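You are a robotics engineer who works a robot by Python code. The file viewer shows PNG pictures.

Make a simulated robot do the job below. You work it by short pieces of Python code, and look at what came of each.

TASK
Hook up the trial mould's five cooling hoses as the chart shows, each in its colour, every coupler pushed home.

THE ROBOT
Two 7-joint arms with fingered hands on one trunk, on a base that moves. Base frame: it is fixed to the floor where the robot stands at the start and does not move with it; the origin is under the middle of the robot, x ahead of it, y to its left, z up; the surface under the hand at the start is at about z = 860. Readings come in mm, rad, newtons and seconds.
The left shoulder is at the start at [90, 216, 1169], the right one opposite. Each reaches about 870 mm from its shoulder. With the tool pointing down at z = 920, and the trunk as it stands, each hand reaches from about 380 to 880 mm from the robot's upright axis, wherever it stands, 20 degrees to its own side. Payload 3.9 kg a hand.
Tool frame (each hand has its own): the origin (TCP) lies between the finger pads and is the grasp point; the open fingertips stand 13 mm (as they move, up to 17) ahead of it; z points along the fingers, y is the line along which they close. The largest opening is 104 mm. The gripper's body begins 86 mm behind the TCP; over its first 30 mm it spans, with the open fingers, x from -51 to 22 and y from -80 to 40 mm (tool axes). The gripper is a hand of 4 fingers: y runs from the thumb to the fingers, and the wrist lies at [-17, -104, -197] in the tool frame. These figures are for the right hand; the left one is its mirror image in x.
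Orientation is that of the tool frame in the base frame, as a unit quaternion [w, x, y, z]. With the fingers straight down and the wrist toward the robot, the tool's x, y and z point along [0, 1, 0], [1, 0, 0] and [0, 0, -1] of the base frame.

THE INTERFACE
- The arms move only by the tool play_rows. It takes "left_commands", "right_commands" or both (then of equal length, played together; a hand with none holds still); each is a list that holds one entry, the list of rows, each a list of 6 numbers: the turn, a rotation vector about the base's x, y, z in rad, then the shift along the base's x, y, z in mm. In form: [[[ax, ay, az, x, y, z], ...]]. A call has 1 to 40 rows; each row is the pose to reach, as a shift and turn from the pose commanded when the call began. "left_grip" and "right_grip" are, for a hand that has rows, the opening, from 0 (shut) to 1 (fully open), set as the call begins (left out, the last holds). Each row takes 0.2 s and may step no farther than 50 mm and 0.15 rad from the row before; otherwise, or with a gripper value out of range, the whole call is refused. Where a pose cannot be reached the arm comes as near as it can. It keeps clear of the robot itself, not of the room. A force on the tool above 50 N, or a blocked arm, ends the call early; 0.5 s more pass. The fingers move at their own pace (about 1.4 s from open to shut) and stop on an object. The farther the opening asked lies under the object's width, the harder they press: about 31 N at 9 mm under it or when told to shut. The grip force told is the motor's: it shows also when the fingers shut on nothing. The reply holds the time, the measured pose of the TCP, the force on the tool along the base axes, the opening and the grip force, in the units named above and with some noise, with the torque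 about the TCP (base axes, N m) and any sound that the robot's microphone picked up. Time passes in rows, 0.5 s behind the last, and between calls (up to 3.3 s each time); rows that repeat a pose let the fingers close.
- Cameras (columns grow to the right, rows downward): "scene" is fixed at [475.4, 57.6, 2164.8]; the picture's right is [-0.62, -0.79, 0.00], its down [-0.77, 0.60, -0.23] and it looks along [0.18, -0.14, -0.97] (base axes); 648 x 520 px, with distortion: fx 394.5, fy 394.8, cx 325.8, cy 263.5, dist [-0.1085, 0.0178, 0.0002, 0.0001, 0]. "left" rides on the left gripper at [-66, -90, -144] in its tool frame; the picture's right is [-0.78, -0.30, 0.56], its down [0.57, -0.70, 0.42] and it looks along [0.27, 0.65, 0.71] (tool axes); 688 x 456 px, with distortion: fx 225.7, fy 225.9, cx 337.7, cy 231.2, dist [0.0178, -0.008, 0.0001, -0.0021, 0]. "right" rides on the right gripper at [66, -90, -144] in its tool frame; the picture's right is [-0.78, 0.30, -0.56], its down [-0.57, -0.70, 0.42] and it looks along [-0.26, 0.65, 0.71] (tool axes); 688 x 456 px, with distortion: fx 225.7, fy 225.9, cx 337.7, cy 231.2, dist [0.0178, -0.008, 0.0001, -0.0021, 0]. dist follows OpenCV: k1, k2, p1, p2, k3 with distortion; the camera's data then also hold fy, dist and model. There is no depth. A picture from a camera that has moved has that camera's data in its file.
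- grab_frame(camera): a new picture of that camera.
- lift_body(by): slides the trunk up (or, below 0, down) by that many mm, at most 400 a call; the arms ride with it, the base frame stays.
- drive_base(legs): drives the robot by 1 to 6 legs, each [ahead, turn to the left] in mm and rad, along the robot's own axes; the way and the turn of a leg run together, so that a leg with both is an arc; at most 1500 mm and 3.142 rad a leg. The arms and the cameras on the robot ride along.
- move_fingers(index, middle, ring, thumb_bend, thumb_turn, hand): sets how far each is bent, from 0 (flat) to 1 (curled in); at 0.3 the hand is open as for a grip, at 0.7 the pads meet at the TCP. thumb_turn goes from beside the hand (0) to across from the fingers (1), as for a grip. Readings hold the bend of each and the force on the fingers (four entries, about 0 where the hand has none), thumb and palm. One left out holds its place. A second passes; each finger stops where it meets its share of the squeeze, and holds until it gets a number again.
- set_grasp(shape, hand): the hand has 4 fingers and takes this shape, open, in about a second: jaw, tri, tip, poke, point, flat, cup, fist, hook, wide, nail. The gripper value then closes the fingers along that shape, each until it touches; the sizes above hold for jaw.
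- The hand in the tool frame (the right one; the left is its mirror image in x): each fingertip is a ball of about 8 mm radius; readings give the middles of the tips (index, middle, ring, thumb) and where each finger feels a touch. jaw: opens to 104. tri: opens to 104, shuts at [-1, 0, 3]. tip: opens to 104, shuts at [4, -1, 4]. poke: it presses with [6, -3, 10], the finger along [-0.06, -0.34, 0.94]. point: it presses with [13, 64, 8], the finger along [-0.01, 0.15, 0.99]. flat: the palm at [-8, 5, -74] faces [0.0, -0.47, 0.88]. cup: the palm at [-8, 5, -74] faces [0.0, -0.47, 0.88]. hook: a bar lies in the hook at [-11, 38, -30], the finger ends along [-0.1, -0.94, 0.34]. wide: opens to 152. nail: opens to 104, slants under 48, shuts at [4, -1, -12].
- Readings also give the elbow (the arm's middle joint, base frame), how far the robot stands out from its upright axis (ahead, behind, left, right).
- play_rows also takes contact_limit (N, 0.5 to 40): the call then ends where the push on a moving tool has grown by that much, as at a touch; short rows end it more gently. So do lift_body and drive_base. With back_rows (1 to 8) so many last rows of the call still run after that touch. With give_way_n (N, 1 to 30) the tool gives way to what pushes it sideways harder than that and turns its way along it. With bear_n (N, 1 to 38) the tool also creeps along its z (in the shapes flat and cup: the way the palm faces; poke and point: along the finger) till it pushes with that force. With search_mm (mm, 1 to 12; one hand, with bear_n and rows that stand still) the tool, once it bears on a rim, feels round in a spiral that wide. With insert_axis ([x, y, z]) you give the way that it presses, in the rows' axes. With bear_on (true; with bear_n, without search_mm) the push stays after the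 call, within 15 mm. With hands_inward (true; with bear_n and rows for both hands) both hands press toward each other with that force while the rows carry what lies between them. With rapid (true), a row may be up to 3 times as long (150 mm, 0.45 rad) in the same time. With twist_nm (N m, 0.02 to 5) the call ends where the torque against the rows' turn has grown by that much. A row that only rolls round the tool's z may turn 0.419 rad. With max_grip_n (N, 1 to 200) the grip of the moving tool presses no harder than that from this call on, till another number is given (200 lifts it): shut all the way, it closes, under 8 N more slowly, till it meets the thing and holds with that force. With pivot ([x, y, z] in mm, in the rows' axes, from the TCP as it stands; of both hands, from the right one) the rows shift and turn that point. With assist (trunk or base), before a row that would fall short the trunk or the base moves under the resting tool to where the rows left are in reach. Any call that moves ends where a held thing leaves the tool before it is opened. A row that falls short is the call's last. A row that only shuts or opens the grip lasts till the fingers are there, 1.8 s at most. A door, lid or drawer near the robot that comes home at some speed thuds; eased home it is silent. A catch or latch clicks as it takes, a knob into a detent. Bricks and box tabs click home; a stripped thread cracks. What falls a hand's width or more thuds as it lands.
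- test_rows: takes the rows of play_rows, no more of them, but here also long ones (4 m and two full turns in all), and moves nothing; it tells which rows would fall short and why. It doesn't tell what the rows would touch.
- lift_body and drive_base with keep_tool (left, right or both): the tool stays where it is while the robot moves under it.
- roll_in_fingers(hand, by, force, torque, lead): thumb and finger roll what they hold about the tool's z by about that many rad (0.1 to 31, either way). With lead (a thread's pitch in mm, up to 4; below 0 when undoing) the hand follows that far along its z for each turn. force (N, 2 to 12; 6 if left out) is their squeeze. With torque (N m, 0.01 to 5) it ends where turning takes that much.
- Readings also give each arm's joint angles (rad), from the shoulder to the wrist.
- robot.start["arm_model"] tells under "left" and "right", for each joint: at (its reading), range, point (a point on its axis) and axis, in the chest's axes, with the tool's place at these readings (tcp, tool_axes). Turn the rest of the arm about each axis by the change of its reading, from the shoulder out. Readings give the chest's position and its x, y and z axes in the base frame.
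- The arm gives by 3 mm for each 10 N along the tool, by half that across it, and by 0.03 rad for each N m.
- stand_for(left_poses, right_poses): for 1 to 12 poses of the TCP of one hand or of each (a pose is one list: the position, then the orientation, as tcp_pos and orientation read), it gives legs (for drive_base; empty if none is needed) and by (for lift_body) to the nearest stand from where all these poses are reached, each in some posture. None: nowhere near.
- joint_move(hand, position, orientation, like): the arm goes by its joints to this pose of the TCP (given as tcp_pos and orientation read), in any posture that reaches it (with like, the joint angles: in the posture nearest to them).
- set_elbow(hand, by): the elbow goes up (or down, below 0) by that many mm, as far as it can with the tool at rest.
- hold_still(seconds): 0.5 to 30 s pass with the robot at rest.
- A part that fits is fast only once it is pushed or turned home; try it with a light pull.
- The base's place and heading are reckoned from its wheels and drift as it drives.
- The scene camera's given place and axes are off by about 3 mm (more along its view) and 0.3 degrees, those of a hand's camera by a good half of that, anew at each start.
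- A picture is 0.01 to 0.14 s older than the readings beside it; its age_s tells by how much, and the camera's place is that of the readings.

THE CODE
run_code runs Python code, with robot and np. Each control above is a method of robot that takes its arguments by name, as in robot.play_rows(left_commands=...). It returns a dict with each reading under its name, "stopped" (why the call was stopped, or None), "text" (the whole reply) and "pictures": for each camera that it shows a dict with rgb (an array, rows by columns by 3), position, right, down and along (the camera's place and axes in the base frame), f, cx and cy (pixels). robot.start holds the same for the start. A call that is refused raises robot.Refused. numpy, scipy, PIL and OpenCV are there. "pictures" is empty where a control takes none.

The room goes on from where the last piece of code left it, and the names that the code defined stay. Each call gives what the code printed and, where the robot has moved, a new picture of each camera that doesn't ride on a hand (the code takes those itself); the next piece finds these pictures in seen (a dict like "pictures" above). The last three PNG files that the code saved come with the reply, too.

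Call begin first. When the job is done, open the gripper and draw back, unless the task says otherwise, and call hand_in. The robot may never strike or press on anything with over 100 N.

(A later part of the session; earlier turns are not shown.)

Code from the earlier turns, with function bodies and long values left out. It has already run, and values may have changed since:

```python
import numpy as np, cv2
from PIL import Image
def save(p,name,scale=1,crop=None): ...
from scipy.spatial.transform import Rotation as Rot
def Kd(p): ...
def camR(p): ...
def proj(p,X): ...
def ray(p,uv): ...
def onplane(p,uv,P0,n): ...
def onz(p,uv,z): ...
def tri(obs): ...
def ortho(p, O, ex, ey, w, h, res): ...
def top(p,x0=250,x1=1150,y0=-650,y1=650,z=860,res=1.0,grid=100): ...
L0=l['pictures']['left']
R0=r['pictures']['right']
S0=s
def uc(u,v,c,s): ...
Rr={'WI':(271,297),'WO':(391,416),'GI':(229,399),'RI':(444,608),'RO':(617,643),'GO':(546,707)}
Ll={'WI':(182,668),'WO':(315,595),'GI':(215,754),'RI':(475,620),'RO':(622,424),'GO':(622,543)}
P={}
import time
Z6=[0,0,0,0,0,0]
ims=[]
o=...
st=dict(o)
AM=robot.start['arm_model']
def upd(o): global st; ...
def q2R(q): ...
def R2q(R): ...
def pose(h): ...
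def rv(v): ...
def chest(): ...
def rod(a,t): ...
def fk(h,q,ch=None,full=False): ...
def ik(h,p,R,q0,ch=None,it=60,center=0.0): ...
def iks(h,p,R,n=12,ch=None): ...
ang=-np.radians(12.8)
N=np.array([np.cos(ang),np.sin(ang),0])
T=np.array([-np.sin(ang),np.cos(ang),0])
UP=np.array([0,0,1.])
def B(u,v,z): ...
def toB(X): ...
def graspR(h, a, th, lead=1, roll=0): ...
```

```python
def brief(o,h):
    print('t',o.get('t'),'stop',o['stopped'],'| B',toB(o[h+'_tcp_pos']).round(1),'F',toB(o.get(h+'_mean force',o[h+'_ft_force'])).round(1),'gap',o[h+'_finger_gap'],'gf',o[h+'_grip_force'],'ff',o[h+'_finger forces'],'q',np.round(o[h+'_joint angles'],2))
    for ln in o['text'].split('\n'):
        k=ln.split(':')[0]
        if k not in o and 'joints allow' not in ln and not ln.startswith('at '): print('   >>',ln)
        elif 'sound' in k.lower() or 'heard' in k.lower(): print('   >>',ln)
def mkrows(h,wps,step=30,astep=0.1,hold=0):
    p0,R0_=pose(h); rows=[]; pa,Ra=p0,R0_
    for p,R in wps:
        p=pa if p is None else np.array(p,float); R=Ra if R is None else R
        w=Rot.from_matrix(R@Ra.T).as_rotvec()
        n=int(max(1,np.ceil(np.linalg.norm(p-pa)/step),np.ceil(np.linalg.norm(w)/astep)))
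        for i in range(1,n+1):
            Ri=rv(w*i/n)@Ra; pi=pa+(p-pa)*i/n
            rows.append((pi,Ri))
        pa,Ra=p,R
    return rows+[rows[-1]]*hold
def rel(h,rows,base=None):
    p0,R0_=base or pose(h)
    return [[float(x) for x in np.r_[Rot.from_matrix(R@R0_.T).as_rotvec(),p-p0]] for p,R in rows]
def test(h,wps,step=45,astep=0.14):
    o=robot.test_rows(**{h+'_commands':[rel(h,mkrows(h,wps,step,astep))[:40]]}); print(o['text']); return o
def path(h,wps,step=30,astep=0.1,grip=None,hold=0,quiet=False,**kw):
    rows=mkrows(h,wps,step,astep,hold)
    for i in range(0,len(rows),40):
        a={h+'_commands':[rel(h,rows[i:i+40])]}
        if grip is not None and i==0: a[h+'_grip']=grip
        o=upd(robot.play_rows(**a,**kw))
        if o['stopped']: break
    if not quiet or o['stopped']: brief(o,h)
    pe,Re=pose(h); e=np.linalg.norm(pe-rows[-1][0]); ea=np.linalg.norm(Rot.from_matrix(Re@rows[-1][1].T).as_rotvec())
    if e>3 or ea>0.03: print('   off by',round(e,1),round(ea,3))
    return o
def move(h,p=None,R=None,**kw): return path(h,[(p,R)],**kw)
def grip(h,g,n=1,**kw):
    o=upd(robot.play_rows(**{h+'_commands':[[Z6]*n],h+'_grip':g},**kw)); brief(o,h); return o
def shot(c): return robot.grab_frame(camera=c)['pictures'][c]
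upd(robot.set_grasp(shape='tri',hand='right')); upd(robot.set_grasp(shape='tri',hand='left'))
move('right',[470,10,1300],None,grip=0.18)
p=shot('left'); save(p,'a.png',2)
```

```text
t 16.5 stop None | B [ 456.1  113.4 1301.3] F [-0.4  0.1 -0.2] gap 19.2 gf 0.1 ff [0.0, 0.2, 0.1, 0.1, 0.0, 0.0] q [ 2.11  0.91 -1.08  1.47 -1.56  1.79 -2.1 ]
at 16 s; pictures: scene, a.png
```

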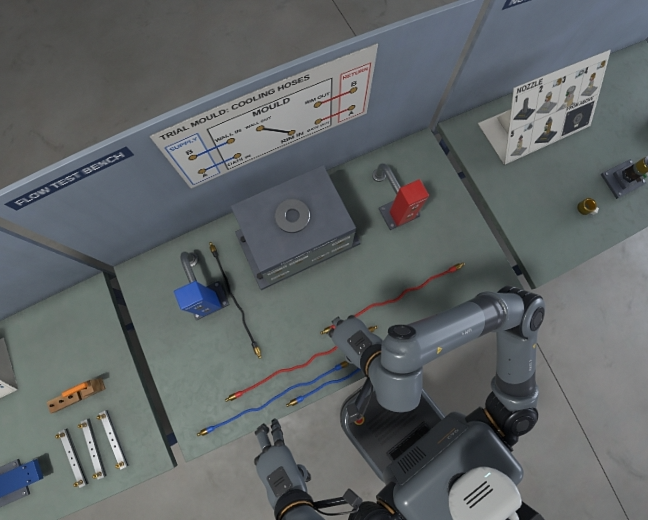

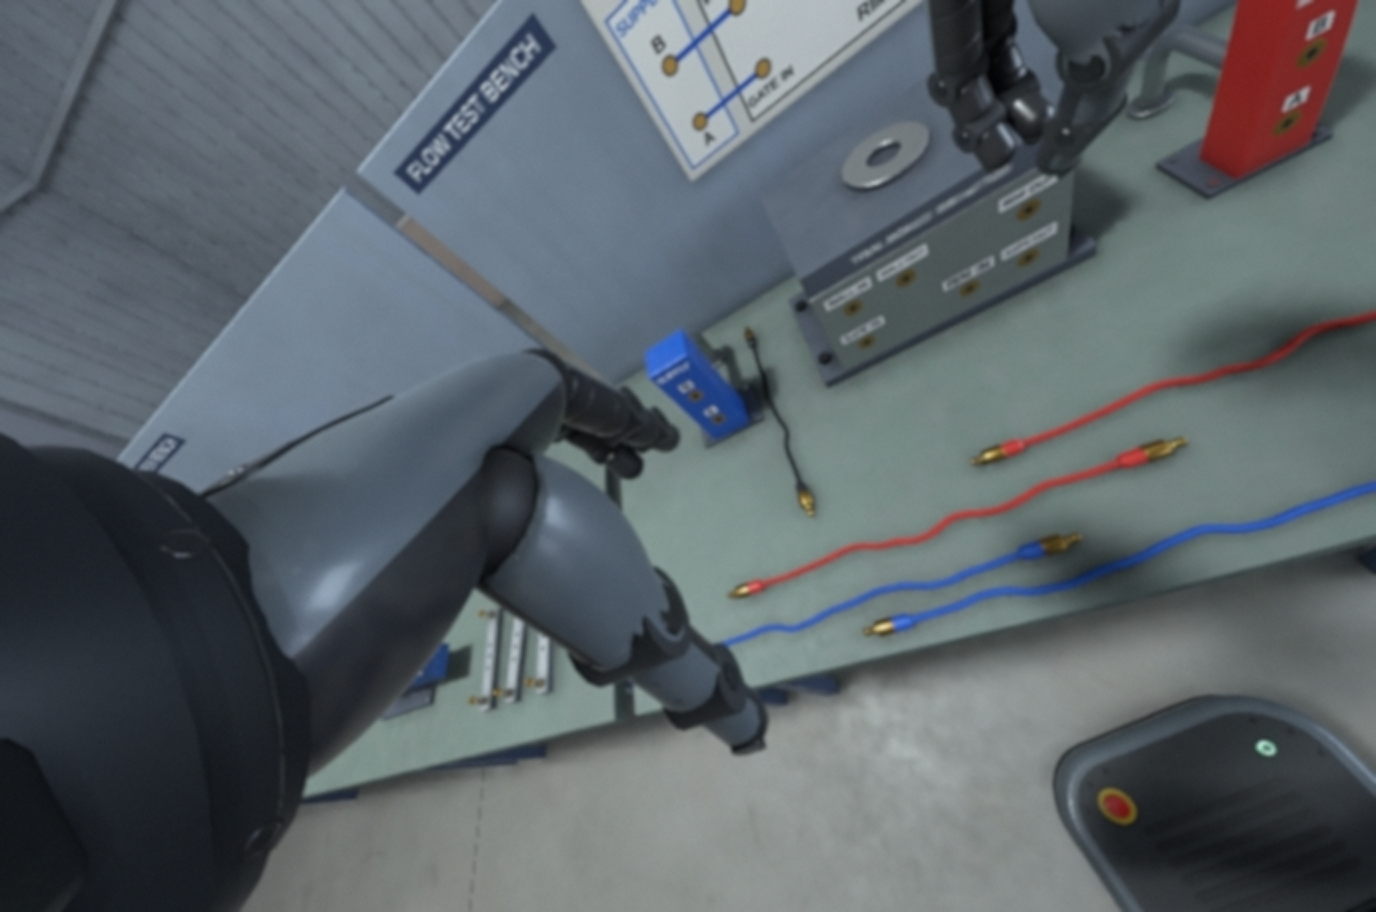

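```python
CAMT={'left':(np.array([-66,-90,-144.]),None),'right':(np.array([66,-90,-144.]),None)}
def camtool(h,pic):
    p,R=pose(h); return R.T@(pic['position']-p),R.T@camR(pic)
CAMT['left']=camtool('left',p); pr=shot('right'); CAMT['right']=camtool('right',pr); print(CAMT)
def fakecam(h,p,R):
    c=dict(L0 if h=='left' else R0); t,M=CAMT[h]; c['position']=p+R@t; M=R@M; c['right'],c['down'],c['along']=M.T; return c
pl,Rl=pose('left')
for dz,yaw,pit,pos in [(0,-0.5,-0.5,[430,230,1290]),(0,-0.7,-0.6,[460,200,1300]),(0,-0.7,-0.8,[500,200,1300])]:
    Rn=rv([0,0,yaw])@rv([0,pit,0])@Rl
    c=fakecam('left',np.array(pos,float),Rn)
    print(c['position'],proj(c,[[470,10,1300],[470,10,1400]]).round(),ik('left',np.array(pos,float),Rn,st['left_joint angles']))
```

```text
{'left': (array([ -65.7 ,  -90.3 , -142.12]), array([[-0.78,  0.57,  0.26],
       [-0.3 , -0.7 ,  0.65],
       [ 0.56,  0.42,  0.71]])), 'right': (array([  65.1,  -90.6, -145.2]), array([[-0.78, -0.57, -0.27],
       [ 0.3 , -0.7 ,  0.65],
       [-0.56,  0.42,  0.71]]))}
[ 269.    242.86 1371.14] [[453. 116.]
 [406.  28.]] (array([ 2.95,  2.22, -2.15,  2.13, -1.3 ,  1.12, -2.98]), np.float64(24.065789473493446), np.float64(0.020000000000000018))
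[ 299.14  249.33 1366.01] [[440. 154.]
 [390.  77.]] (array([ 2.95,  2.13, -2.25,  2.14, -1.25,  0.87, -2.98]), np.float64(77.14961349346171), np.float64(0.020000000000000018))
[ 331.47  255.79 1333.94] [[484. 154.]
 [426.  73.]] (array([ 2.95,  2.16, -2.39,  2.15, -1.37,  0.57, -2.98]), np.float64(81.122912388305), np.float64(0.020000000000000018))
at 16 s; pictures: none, as the robot has not moved
```

```python
def reachmap(h,psi,z,th,cz,seeds):
    ch=(np.array([0,0,cz]),np.eye(3)); a=[np.cos(psi),np.sin(psi),0]; R=graspR(h,a,th)
    ys=list(range(300,-601,-100))
    print('psi',round(np.degrees(psi)),'z',z,'cz',cz,'   y:',ys)
    for x in range(750,299,-100):
        row=[]
        for y in ys:
            c=''
            for q0 in seeds:
                q,e,m=ik(h,np.array([x,y,z],float),R,q0,ch,it=40,center=0.3)
                c+= (str(min(9,int(m*10))) if e<2 and np.sign(q[5])==np.sign(q0[5]) else '.')
            row.append(c)
        print(x,' '.join(row))
t0=time.time()
sA=[1.5,1.2,-1.4,1.4,-1.9,1.5,-0.9]; sB=[0.8,0.8,-0.6,1.4,0.6,-1.4,2.0]
for psi,z in [(0,930),(0.5,930),(1.57,875)]:
    for cz in (1147,1000):
        reachmap('right',psi,z,0.3,cz,[sA if psi<1 else [1.5,1.2,-0.6,1.6,-1.7,1.6,-2.3],sB if psi<1 else [0.8,0.8,-0.6,1.4,1.2,-1.4,0.8]])
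print(time.time()-t0)
```

```text
psi 0 z 930 cz 1147    y: [300, 200, 100, 0, -100, -200, -300, -400, -500, -600]
750 .. .. .. .. 22 52 62 73 45 ..
650 .. .. .0 30 40 40 50 61 73 85
550 .. .. 2. 3. 4. 30 40 40 63 85
450 .. 1. 30 3. 3. 3. 2. 30 42 43
350 .. 1. 3. 4. 3. 0. .. 0. 10 12
psi 0 z 930 cz 1000    y: [300, 200, 100, 0, -100, -200, -300, -400, -500, -600]
750 .. .. .. .. 01 30 40 52 44 ..
650 .. .. .. 21 21 31 31 41 52 64
550 .. .. 10 20 20 21 20 21 43 64
450 .. 00 10 10 10 1. 0. 21 31 32
350 .. 0. 1. 1. 1. 0. 0. 0. 0. 01
psi 29 z 930 cz 1147    y: [300, 200, 100, 0, -100, -200, -300, -400, -500, -600]
750 .. .. .. 54 73 84 95 96 78 .5
650 .. .. 51 60 60 61 73 75 97 99
550 .. 21 51 50 50 50 42 53 75 77
450 .. 3. 5. 5. 30 1. 11 20 32 35
350 .. 3. 4. 3. 0. .. .. .. 0. 02
psi 29 z 930 cz 1000    y: [300, 200, 100, 0, -100, -200, -300, -400, -500, -600]
750 .. .. .. 42 62 63 74 85 66 .3
650 .. .. 41 42 42 52 53 64 86 87
550 .. 32 32 42 32 32 42 63 65 67
450 .0 21 30 30 2. 2. 2. 20 12 24
350 10 20 30 20 1. .. .. .. .. .2
psi 90 z 875 cz 1147    y: [300, 200, 100, 0, -100, -200, -300, -400, -500, -600]
750 .. .. 45 58 49 19 .9 .8 .. ..
650 .0 55 97 98 87 47 07 .9 .9 ..
550 33 75 76 64 53 63 24 .5 .8 .8
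450 33 74 53 31 20 20 11 .3 .5 .7
350 32 62 32 00 .. 0. .. .0 .3 .5
psi 90 z 875 cz 1000    y: [300, 200, 100, 0, -100, -200, -300, -400, -500, -600]
750 .. .. 56 58 48 18 .8 .7 .. ..
650 .2 76 97 97 76 46 17 .8 .7 ..
550 44 86 85 63 52 52 23 .5 .7 .6
450 55 84 52 30 2. 2. 10 .2 .5 .5
350 54 62 2. 0. .. .. .. .0 .3 .3
6.152219772338867
at 16 s; pictures: none, as the robot has not moved
```

```python
RI_=graspR('right',N,0.35)
wps=[(B(540,-120,1150),rv([0,0,-0.8])@pose('right')[1]),(B(590,-150,1020),RI_)]
test('right',wps)
path('right',wps,hold=2)
V1=shot('right'); save(V1,'a.png',2)
```

```text
every row is in reach
right fingertips at the last pose, as now bent (base frame): [[547.0, -293.0, 1019.0], [529.0, -290.0, 1013.0], [497.0, -260.0, 1061.0], [545.0, -265.0, 1017.0]]
t 21.2 stop None | B [ 589.8 -149.9 1019.4] F [-0.5 -0.  -0. ] gap 20.0 gf 0.1 ff [0.1, 0.0, 0.1, 0.1, 0.0, 0.0] q [ 1.69  1.27 -1.53  1.8  -1.87  1.89 -0.46]
at 21 s; pictures: scene, a.png
```

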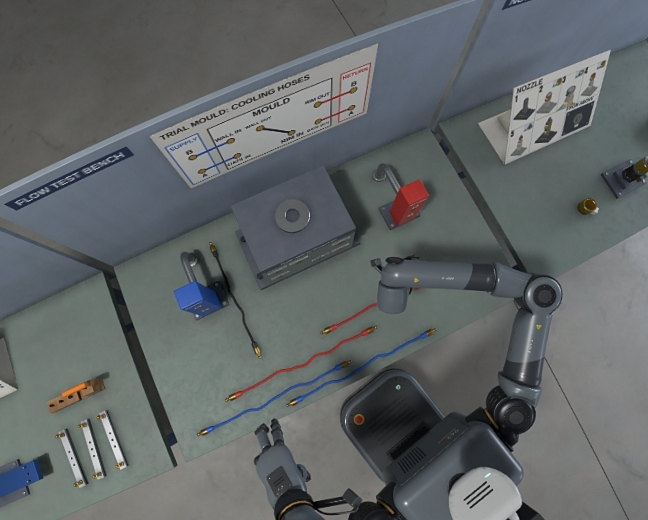

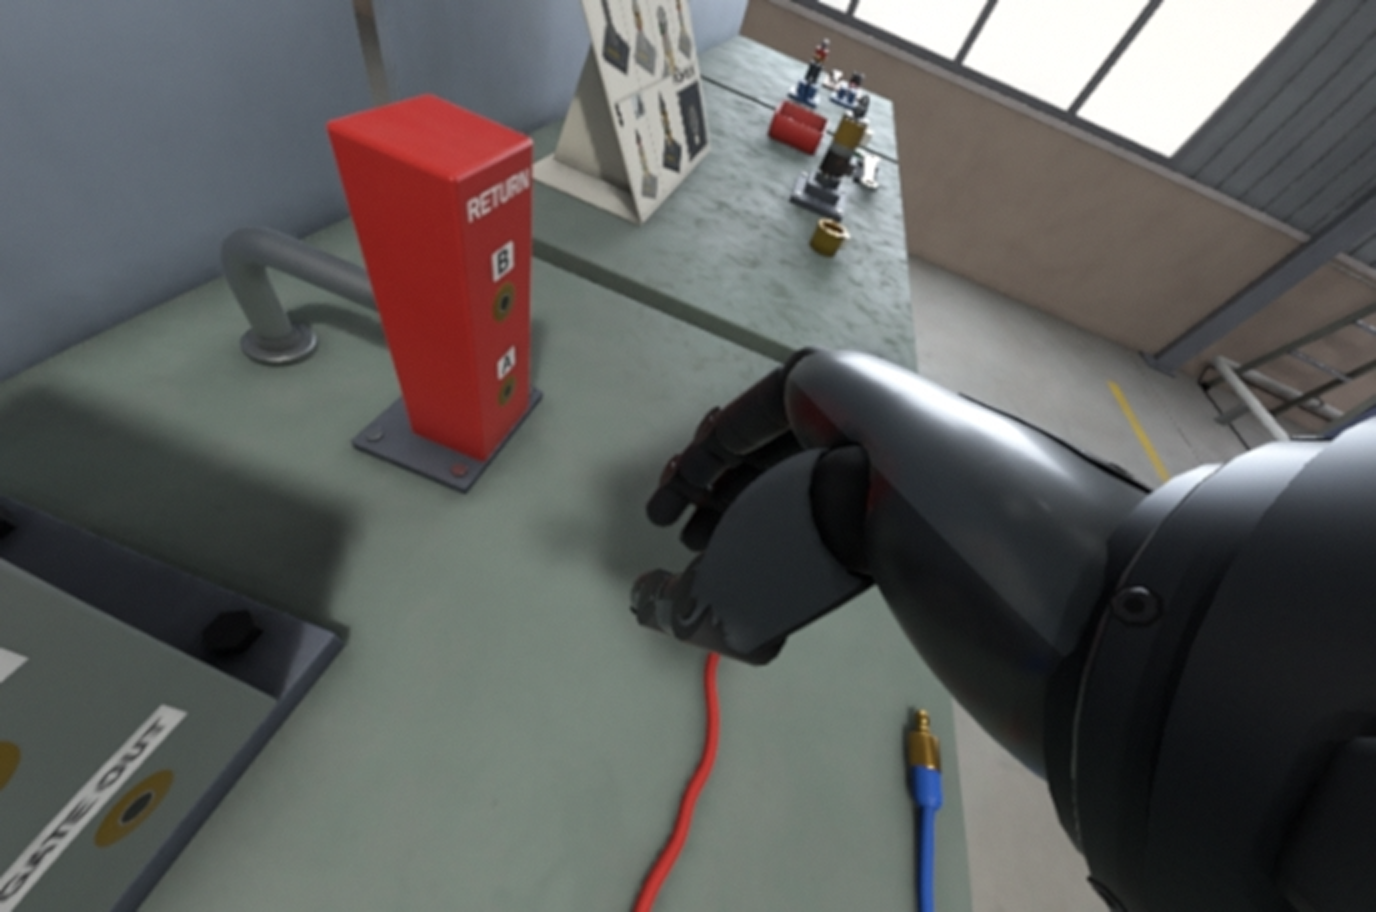

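```python
def face(p,v0,v1,z0,z1,u=729.6,res=0.25):
    return ortho(p,B(u,v1,z1),-T,-UP,int((v1-v0)/res),int((z1-z0)/res),res)
move('right',B(570,-60,960),graspR('right',rv([0,0,0.5])@N,0.5),hold=2)
V2=shot('right'); save(V2,'a.png',2)
Image.fromarray(face(V2,-80,240,850,1090,res=0.3)).save('b.png')
```

```text
t 22.9 stop None | B [568.  -61.1 959.1] F [0.  0.1 0. ] gap 20.0 gf 0.2 ff [0.0, 0.1, 0.0, 0.0, 0.0, 0.0] q [ 1.62  1.21 -1.56  2.08 -2.14  1.61 -0.44]
at 23 s; pictures: scene, a.png, b.png
```

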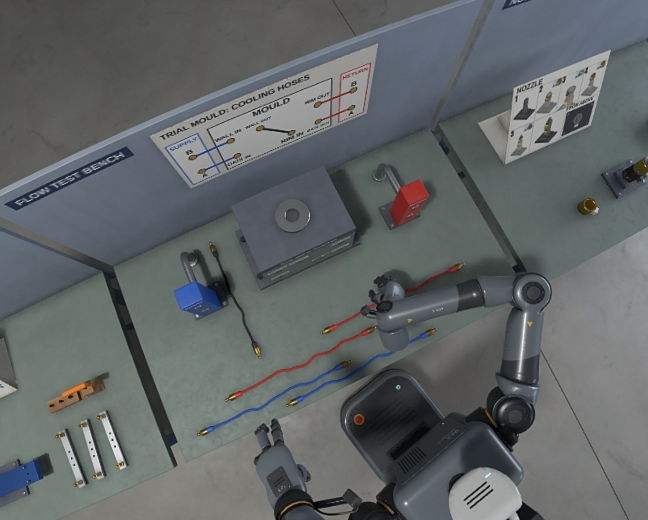

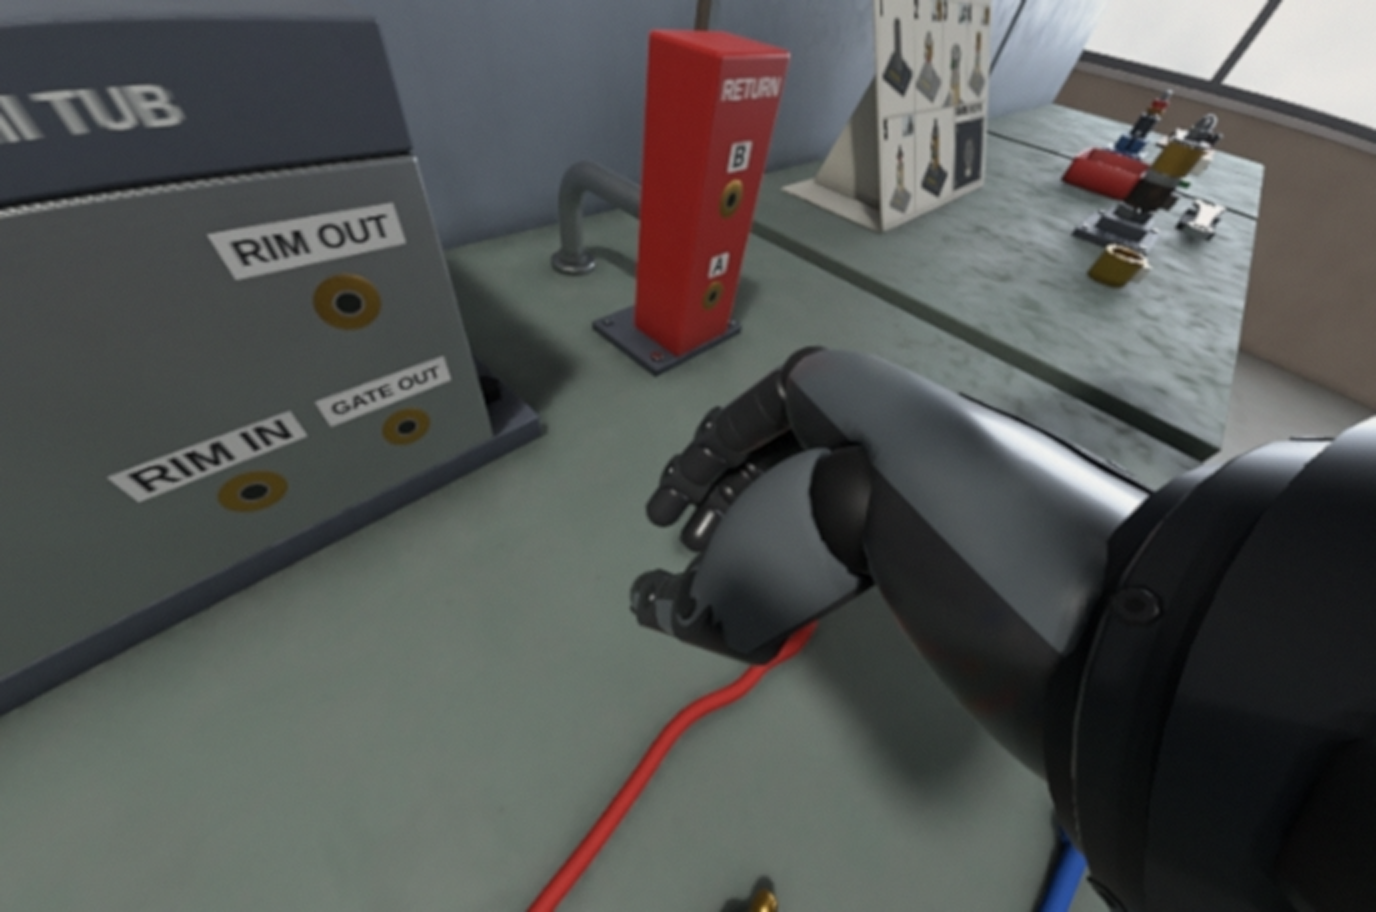

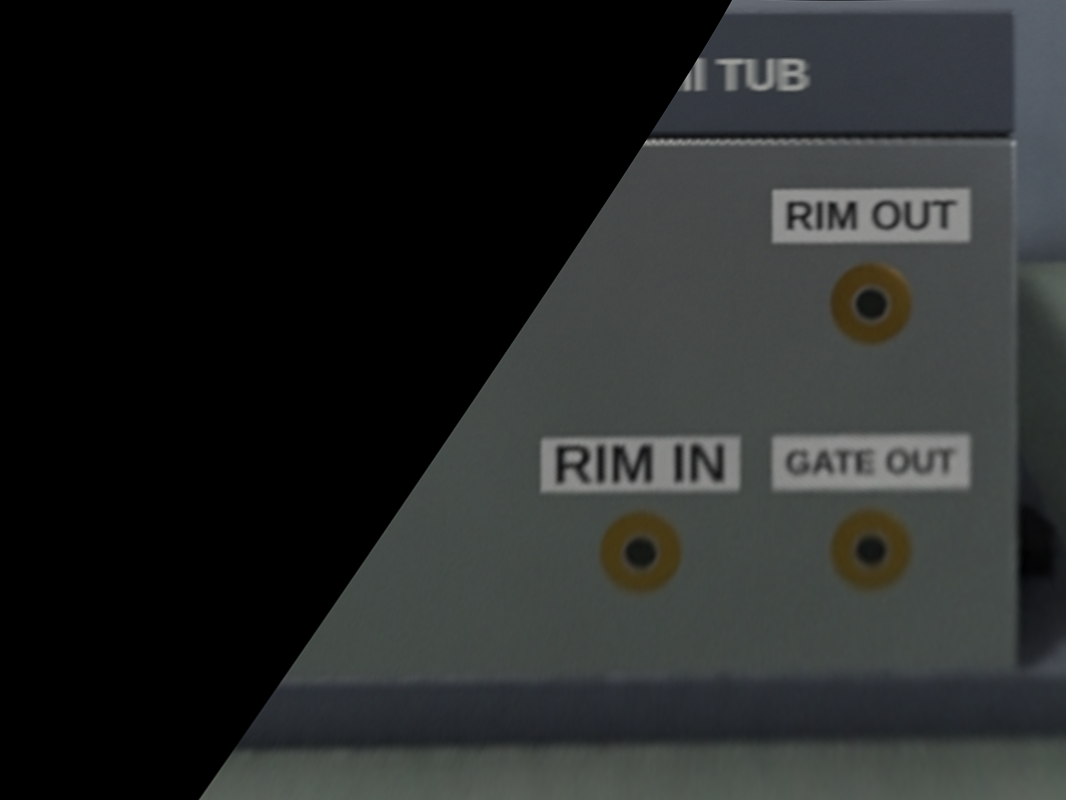

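```python
p=shot('left'); 
pp,RR=pose('right')
pts=[pp,pp+RR@np.array([66,-90,-144])]+[pp+RR@np.array(t) for t in st['right_fingertips']]
print(proj(p,pts))
save(p,'a.png',2); save(p,'b.png',5,(500,20,688,240))
```

```text
[[584.97 148.65]
 [571.75 124.41]
 [585.49 141.07]
 [595.42 146.22]
 [623.1  147.31]
 [577.57 155.68]]
at 23 s; pictures: a.png, b.png
```

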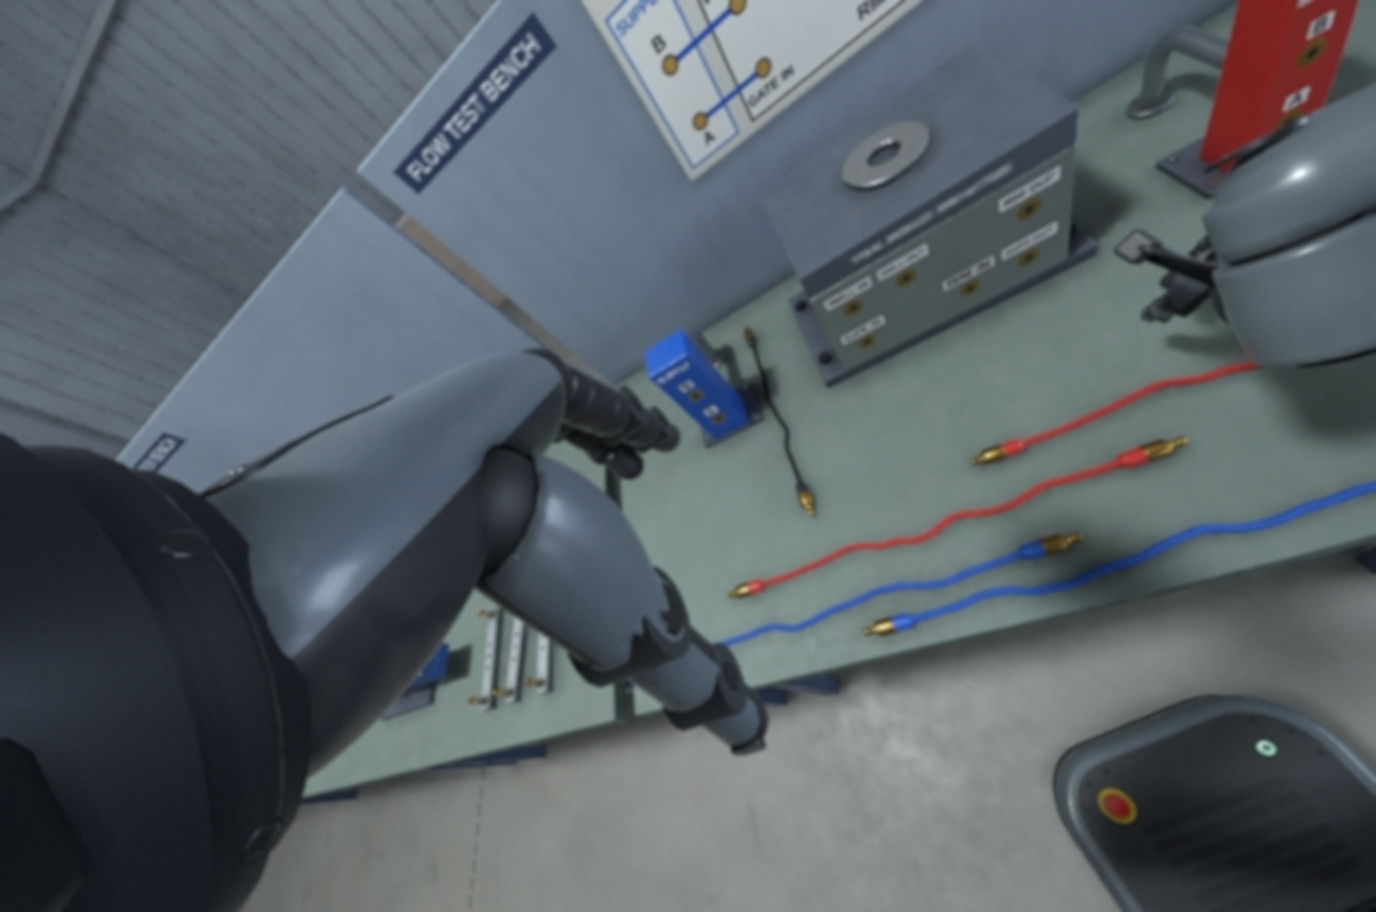

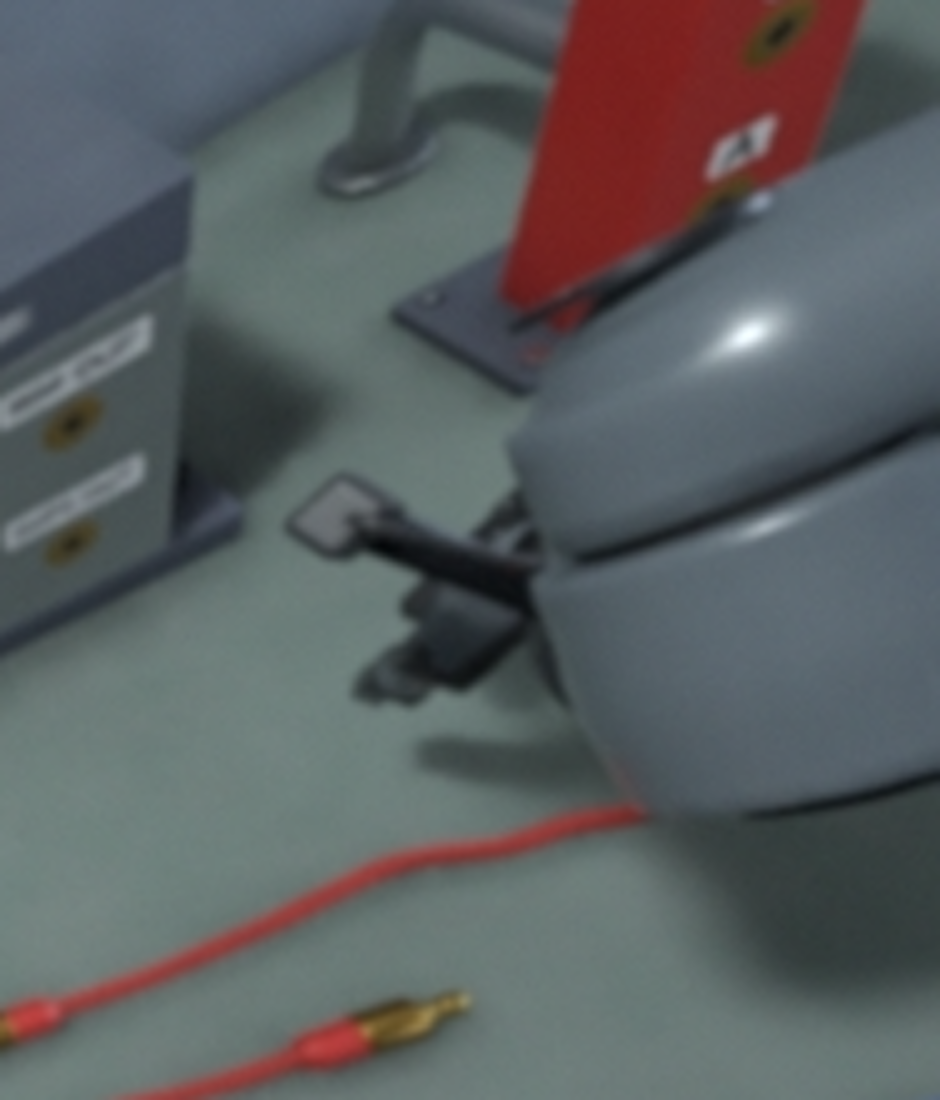

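```python
for psi in (-0.5,-1.05,-1.57):
    reachmap('right',psi,875,0.38,1147,[[1.6,1.0,-1.7,1.3,-1.6,1.6,0.3],[1.3,1.2,-1.5,1.4,-1.0,0.9,1.5]])
for psi in (2.1,2.6,3.14):
    reachmap('right',psi,875,0.38,1147,[[1.5,1.2,-0.6,1.6,-1.7,1.2,-2.8],[1.3,1.2,-1.5,1.4,-1.0,0.9,2.2],[0.8,0.8,-0.6,1.4,1.4,-1.3,-0.5]])
```

```text
psi -29 z 875 cz 1147    y: [300, 200, 100, 0, -100, -200, -300, -400, -500, -600]
750 .. .. .. .. .. .. .. .. .. ..
650 .. .. .. .. 22 33 44 44 55 66
550 .. .. .. 22 33 33 33 33 44 66
450 .. .. 11 22 33 33 22 33 44 66
350 .. .. 22 33 44 33 11 11 33 44
psi -60 z 875 cz 1147    y: [300, 200, 100, 0, -100, -200, -300, -400, -500, -600]
750 .. .. .. .. .. .. .. .. .. ..
650 .. .. .. .. .. 00 11 22 .. ..
550 .. .. .. 00 11 11 22 22 33 33
450 .. .. 00 11 22 22 22 22 22 33
350 .. .. 22 33 33 33 22 11 22 44
psi -90 z 875 cz 1147    y: [300, 200, 100, 0, -100, -200, -300, -400, -500, -600]
750 .. .. .. .. .. .. .. .. .. ..
650 .. .. .. .. .. .. .. .. .. ..
550 .. .. .. .. 00 00 00 00 11 ..
450 .. .. 00 11 22 22 11 11 11 22
350 .. .. 22 33 33 33 22 11 11 22
psi 120 z 875 cz 1147    y: [300, 200, 100, 0, -100, -200, -300, -400, -500, -600]
750 ... ... ... .26 .37 .06 ... ... ... ...
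650 ... 015 028 .39 .49 .58 .67 .56 ... ...
550 4.4 6.7 5.6 2.5 .34 .45 .67 .87 .75 ...
450 5.5 8.6 6.3 4.1 1.1 .31 .63 .66 .75 .53
350 5.4 5.3 3.1 1.0 1.. .0. .20 .33 .44 .63
psi 149 z 875 cz 1147    y: [300, 200, 100, 0, -100, -200, -300, -400, -500, -600]
750 ... ... ... ... ... ... ... ... ... ...
650 ... ... .46 .67 .76 .65 .24 ... ... ...
550 .23 .36 .49 .58 .67 .86 .85 .53 ... ...
450 .35 .37 .35 .53 .53 .74 .86 .74 .53 ...
350 4.5 4.4 2.2 .20 .30 .31 .52 .54 .63 .31
psi 180 z 875 cz 1147    y: [300, 200, 100, 0, -100, -200, -300, -400, -500, -600]
750 ... ... ... ... ... ... ... ... ... ...
650 ... ... ... ... ... ... ... ... ... ...
550 ... ..2 .66 .75 .64 .53 .32 .10 ... ...
450 .22 .66 .77 .86 .86 .75 .54 .32 .10 ...
350 .44 .66 .64 .62 .52 .52 .74 .53 .32 .00
at 23 s; pictures: none, as the robot has not moved
```

```python
TH=0.38
Rg=graspR('right',T,TH)
wps=[(B(545,0,1000),None),(B(519,80,960),Rg)]
test('right',wps)
path('right',wps,hold=3,grip=0.36)
V3=shot('right'); save(V3,'a.png',2)
def topB(p,u0,u1,v0,v1,z=869,res=0.2,grid=10):
    im=ortho(p,B(u1,v1,z),-T,-N,int((v1-v0)/res),int((u1-u0)/res),res).copy(); return gridim(im,v1,u1,v0,u0,res,grid)
def gridim(im,h1,v1,h0,v0,res,grid):
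    ov=im.copy()
    for x in np.arange(np.ceil(v0/grid)*grid,v1,grid):
        i=int(round((v1-x)/res)); cv2.line(ov,(0,i),(im.shape[1],i),(0,255,255),1)
        for I in (im,ov): cv2.putText(I,str(int(x)),(2,i-2),0,0.42,(255,255,0),1)
    for y in np.arange(np.ceil(h0/grid)*grid,h1,grid):
        j=int(round((h1-y)/res)); cv2.line(ov,(j,0),(j,im.shape[0]),(0,255,255),1)
        for I in (im,ov): cv2.putText(I,str(int(y)),(j+2,12),0,0.42,(255,255,0),1)
    return cv2.addWeighted(im,0.8,ov,0.2,0)
Image.fromarray(topB(V3,480,560,50,180,res=0.125)).save('b.png')
```

```text
every row is in reach
right fingertips at the last pose, as now bent (base frame): [[544.0, -32.0, 960.0], [540.0, -49.0, 953.0], [508.0, -83.0, 1000.0], [508.0, -32.0, 959.0]]
t 26.4 stop None | B [520.6  81.5 959.9] F [-0.   0.3 -0.5] gap 38.4 gf 0.0 ff [0.0, 0.1, 0.0, 0.1, 0.0, 0.0] q [ 1.66  1.19 -1.55  2.07 -2.08  0.98 -1.31]
at 26 s; pictures: scene, a.png, b.png
```

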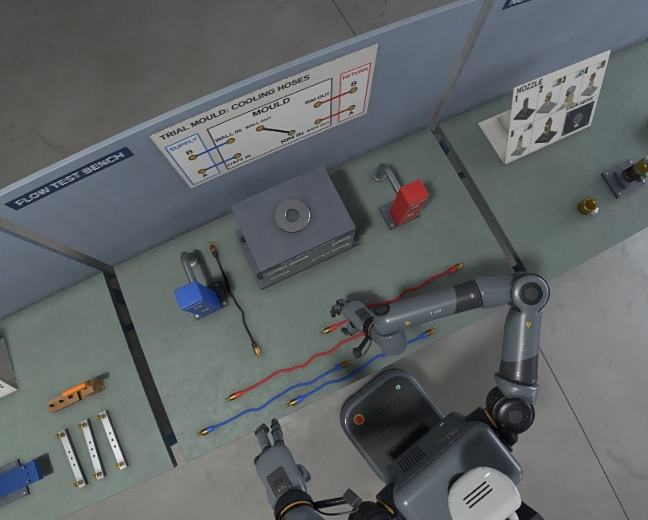

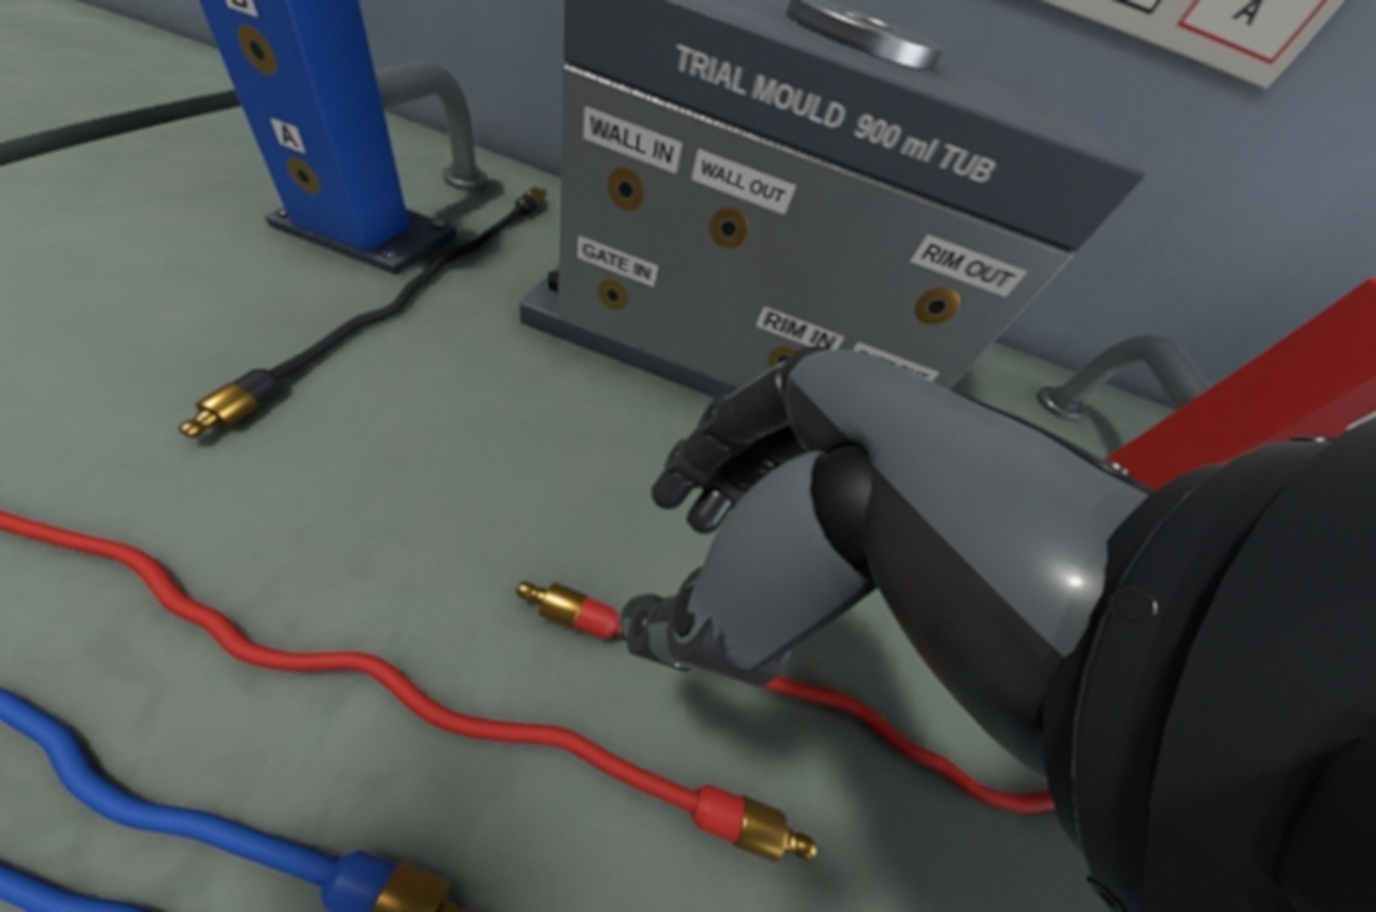

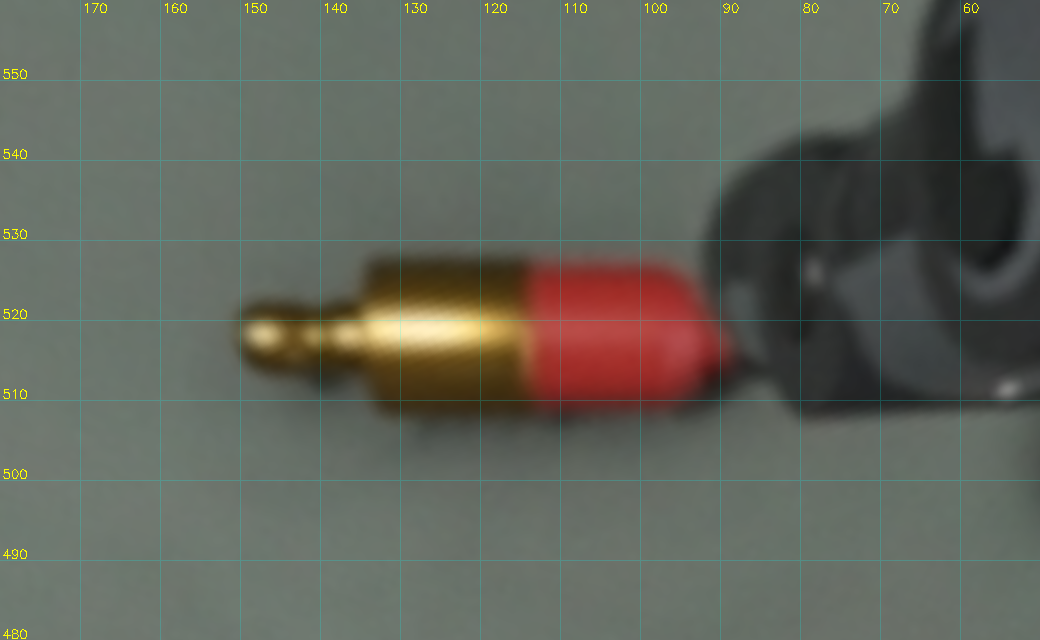

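```python
def tips(h):
    p,R=pose(h); return toB(p+np.array(st[h+'_fingertips'])@R.T)
move('right',B(518.3,110.5,890),Rg,hold=2)
move('right',B(518.3,110.5,886),Rg,hold=2)
o=move('right',B(518.3,110.5,868),Rg,step=2,contact_limit=3)
print(o['text']); print(tips('right'))
V=shot('right'); save(V,'a.png',4,(200,180,440,380))
```

```text
t 27.6 stop None | B [519.  110.1 889.2] F [ 0.4  0.2 -0.2] gap 38.4 gf 0.2 ff [0.0, 0.0, 0.0, 0.0, 0.0, 0.0] q [ 1.55  1.   -1.59  1.98 -2.27  0.98 -1.17]
t 28.3 stop None | B [519.1 109.5 886.1] F [ 0.2 -0.3 -0.3] gap 38.4 gf 0.1 ff [0.1, 0.1, 0.1, 0.0, 0.0, 0.0] q [ 1.55  0.99 -1.59  1.98 -2.29  0.99 -1.16]
t 30.5 stop stopped in row 8 (right hand): the force on the tool changed by as much as was asked; the commanded pose now lies on the row's line, as far along as the tool got | B [517.2 110.3 876.8] F [ 0.2 -0.6  0.5] gap 38.3 gf 0.1 ff [0.0, 0.8, 0.1, 0.0, 0.0, 0.0] q [ 1.53  0.97 -1.6   1.98 -2.32  0.99 -1.14]
   off by 8.9 0.008
t: 30.5
left_tcp_pos: [370.6, 233.8, 1336.9]
left_orientation: [0.0, 0.707, 0.707, 0.001]
left_ft_force: [-1.0, 0.0, 0.4]
left_torque: [-0.02, 0.01, -0.01]
left_finger_gap: 103.6
left_grip_force: 0.1
left_shape: tri
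left_bend: [0.3, 0.3, 0.95, 0.3, 0.98]
left_finger forces: [0.1, 0.1, 0.0, 0.0, 0.1, 0.1]
left_fingertips: [[-11.8, 59.4, 3.1], [11.2, 59.8, 3.9], [29.4, -7.7, -54.0], [0.4, -60.1, 0.7]]
left_joint angles: [1.672, 1.581, -0.497, 1.763, -1.391, 2.012, -2.463]
left_elbow: [183.8, 467.7, 1282.1]
right_tcp_pos: [528.8, -7.0, 876.8]
right_orientation: [-0.115, 0.767, 0.613, 0.15]
right_ft_force: [0.1, -0.6, 0.5]
right_torque: [-0.01, -0.03, 0.0]
right_finger_gap: 38.3
right_grip_force: 0.1
right_shape: tri
right_bend: [0.56, 0.56, 0.95, 0.55, 1.0]
right_finger forces: [0.0, 0.8, 0.1, 0.0, 0.0, 0.0]
right_fingertips: [[8.9, 25.9, 4.1], [-10.9, 27.0, 4.3], [-30.3, -7.2, -53.5], [0.4, -28.0, 1.8]]
right_touch: [-, [-16.2, 25.0, 12.3], -, -]
right_joint angles: [1.534, 0.974, -1.599, 1.979, -2.32, 0.991, -1.14]
right_elbow: [334.9, -371.6, 1203.3]
right joints allow a turn about the tool's z of: [5.061, -3.316]
trunk travel left (down, up): [-599.0, 341.0]
robot x, y, heading: [3.2, -1.8, 0.001]
stands out: [589.0, 235.0, 538.0, 443.0]
chest position: [0.8, 0.0, 1146.7]
chest axes: [[1.0, 0.0, 0.0], [0.0, 1.0, -0.0001], [0.0, 0.0001, 1.0]]
stopped in row 8 (right hand): the force on the tool changed by as much as was asked; the commanded pose now lies on the row's line, as far along as the tool got
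[[543.12 120.11 876.49]
 [544.27 101.8  868.96]
 [509.71  62.34 915.18]
 [489.22 111.38 875.07]]
at 30 s; pictures: scene, a.png
```

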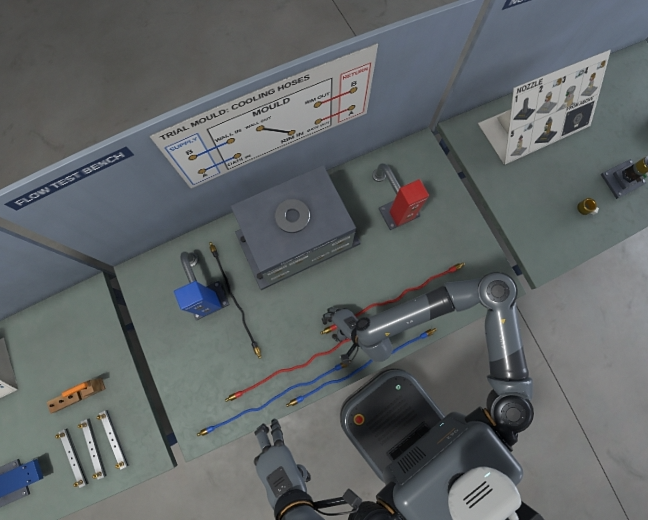

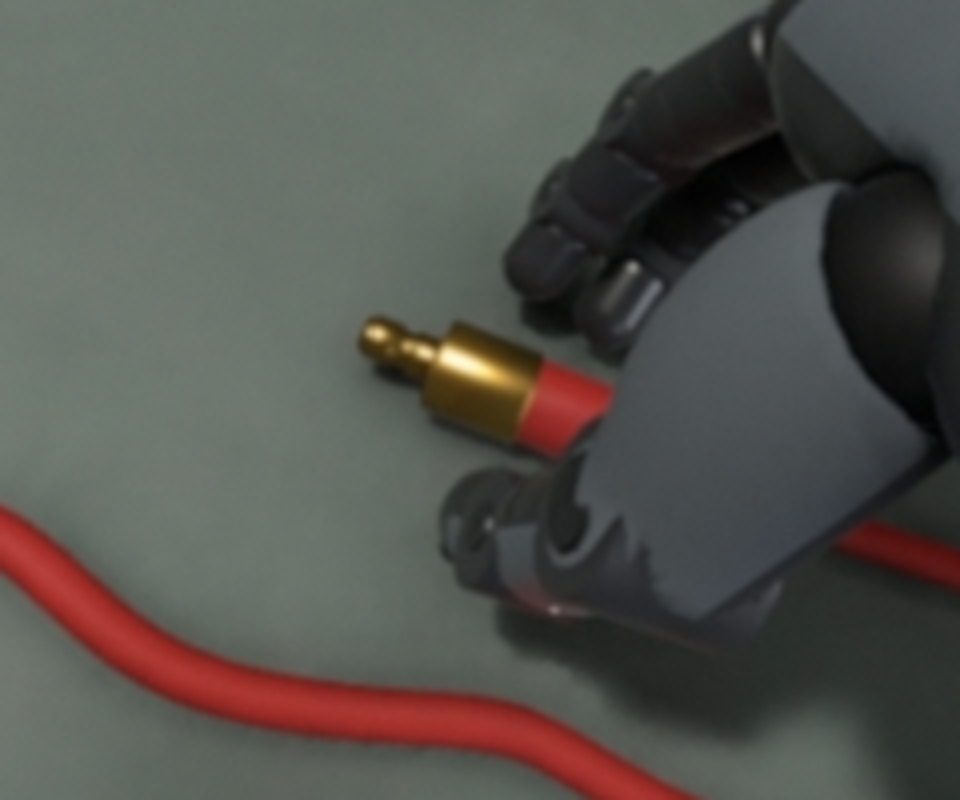

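```python
o=grip('right',0.0,n=3,max_grip_n=20); print(o['right_fingertips'],o.get('right_touch')); print(tips('right'))
Va=shot('right')
o=move('right',pose('right')[0]+[0,0,30],None,step=6,hold=2); print(o['right_fingertips'],o.get('right_touch'))
Vb=shot('right')
save(np.hstack([Va['rgb'][220:350,250:400],Vb['rgb'][220:350,250:400]]),'a.png',5)
```

```text
t 32.6 stop None | B [517.  111.2 878.9] F [ 0.3 -0.   1.2] gap 10.8 gf 7.5 ff [2.1, 2.8, 0.1, 0.0, 5.3, 0.0] q [ 1.53  0.98 -1.6   1.98 -2.31  0.98 -1.14]
[[7.9, 10.5, 3.3], [-11.3, 11.9, 4.1], [-30.6, -6.8, -55.8], [0.2, -16.9, 2.7]] [[7.2, 6.4, 6.7], [-11.2, 6.0, 3.6], None, [0.0, -10.8, 4.8]]
[[527.52 119.75 878.79]
 [528.89 102.24 870.86]
 [510.15  61.96 919.2 ]
 [500.11 112.43 876.48]]
t 33.9 stop stopped in row 5 (right hand): the held thing left the tool; the commanded pose is now the measured one | B [518.  110.3 893.3] F [ 0.1 -0.1 -0.5] gap 0.3 gf 3.2 ff [0.0, 0.0, 0.0, 0.0, 0.1, 0.1] q [ 1.56  1.   -1.58  1.99 -2.27  0.99 -1.17]
   off by 15.7 0.003
[[6.9, 7.0, 4.5], [-10.9, 4.3, 4.4], [-29.9, -8.1, -53.9], [-0.5, -9.0, 3.2]] None
at 34 s; pictures: scene, a.png
```

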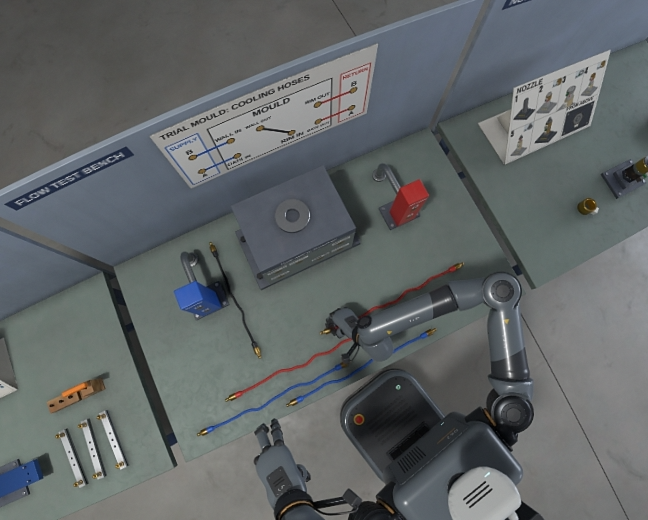

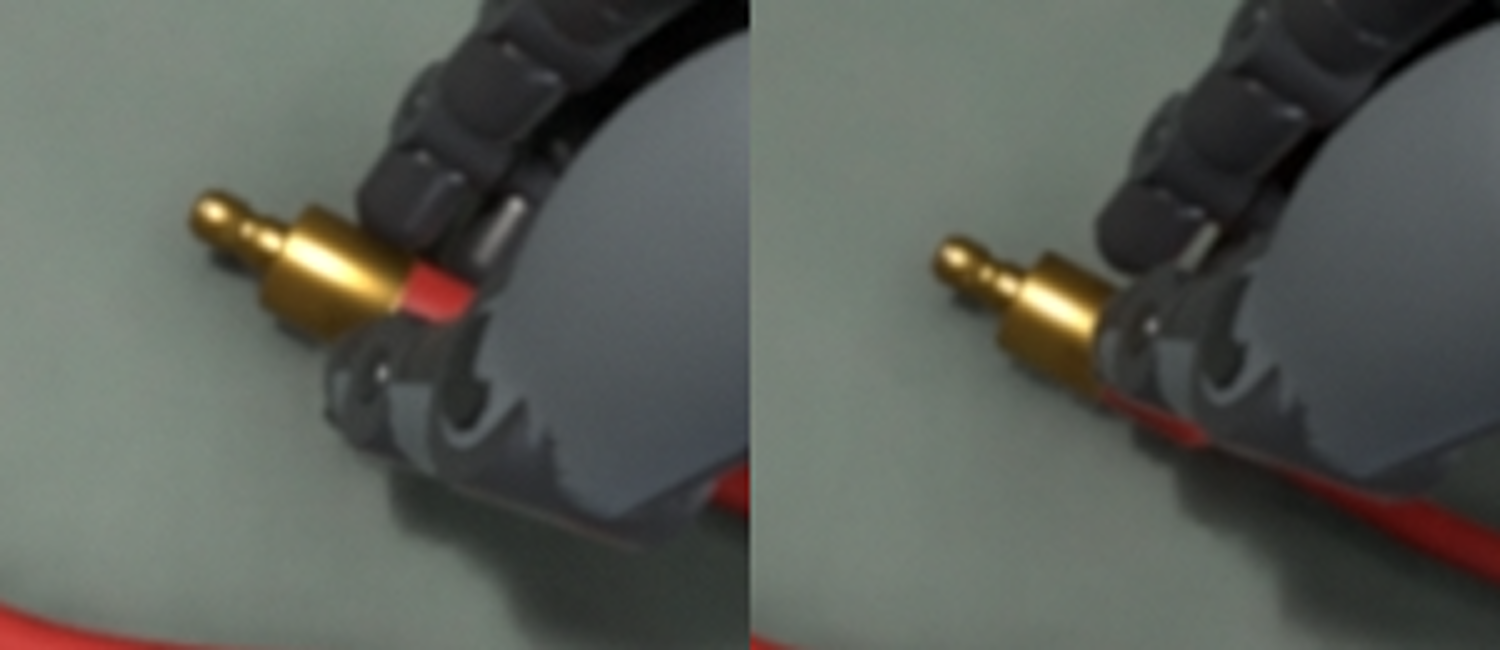

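```python
TH=0.25
Rg=graspR('right',T,TH,roll=0.1)
print(toB(Rg.T))
if (Rg[:,1]@UP)<0: Rg=graspR('right',T,TH,roll=-0.1)
print(toB(Rg.T))
move('right',B(518,105,905),Rg,hold=4,grip=0.33)
V=shot('right');Image.fromarray(topB(V,480,560,50,180,res=0.125)).save('b.png')
```

```text
[[ 0.02  0.97  0.25]
 [ 1.   -0.   -0.1 ]
 [-0.1   0.25 -0.96]]
[[-0.02  0.97  0.25]
 [ 1.   -0.    0.1 ]
 [ 0.1   0.25 -0.96]]
t 35.3 stop None | B [519.  105.7 906.3] F [-0.2 -0.3  0.2] gap 34.2 gf 0.0 ff [0.0, 0.0, 0.1, 0.0, 0.0, 0.0] q [ 1.62  0.95 -1.6   2.02 -2.3   1.16 -1.18]
at 35 s; pictures: scene, b.png
```

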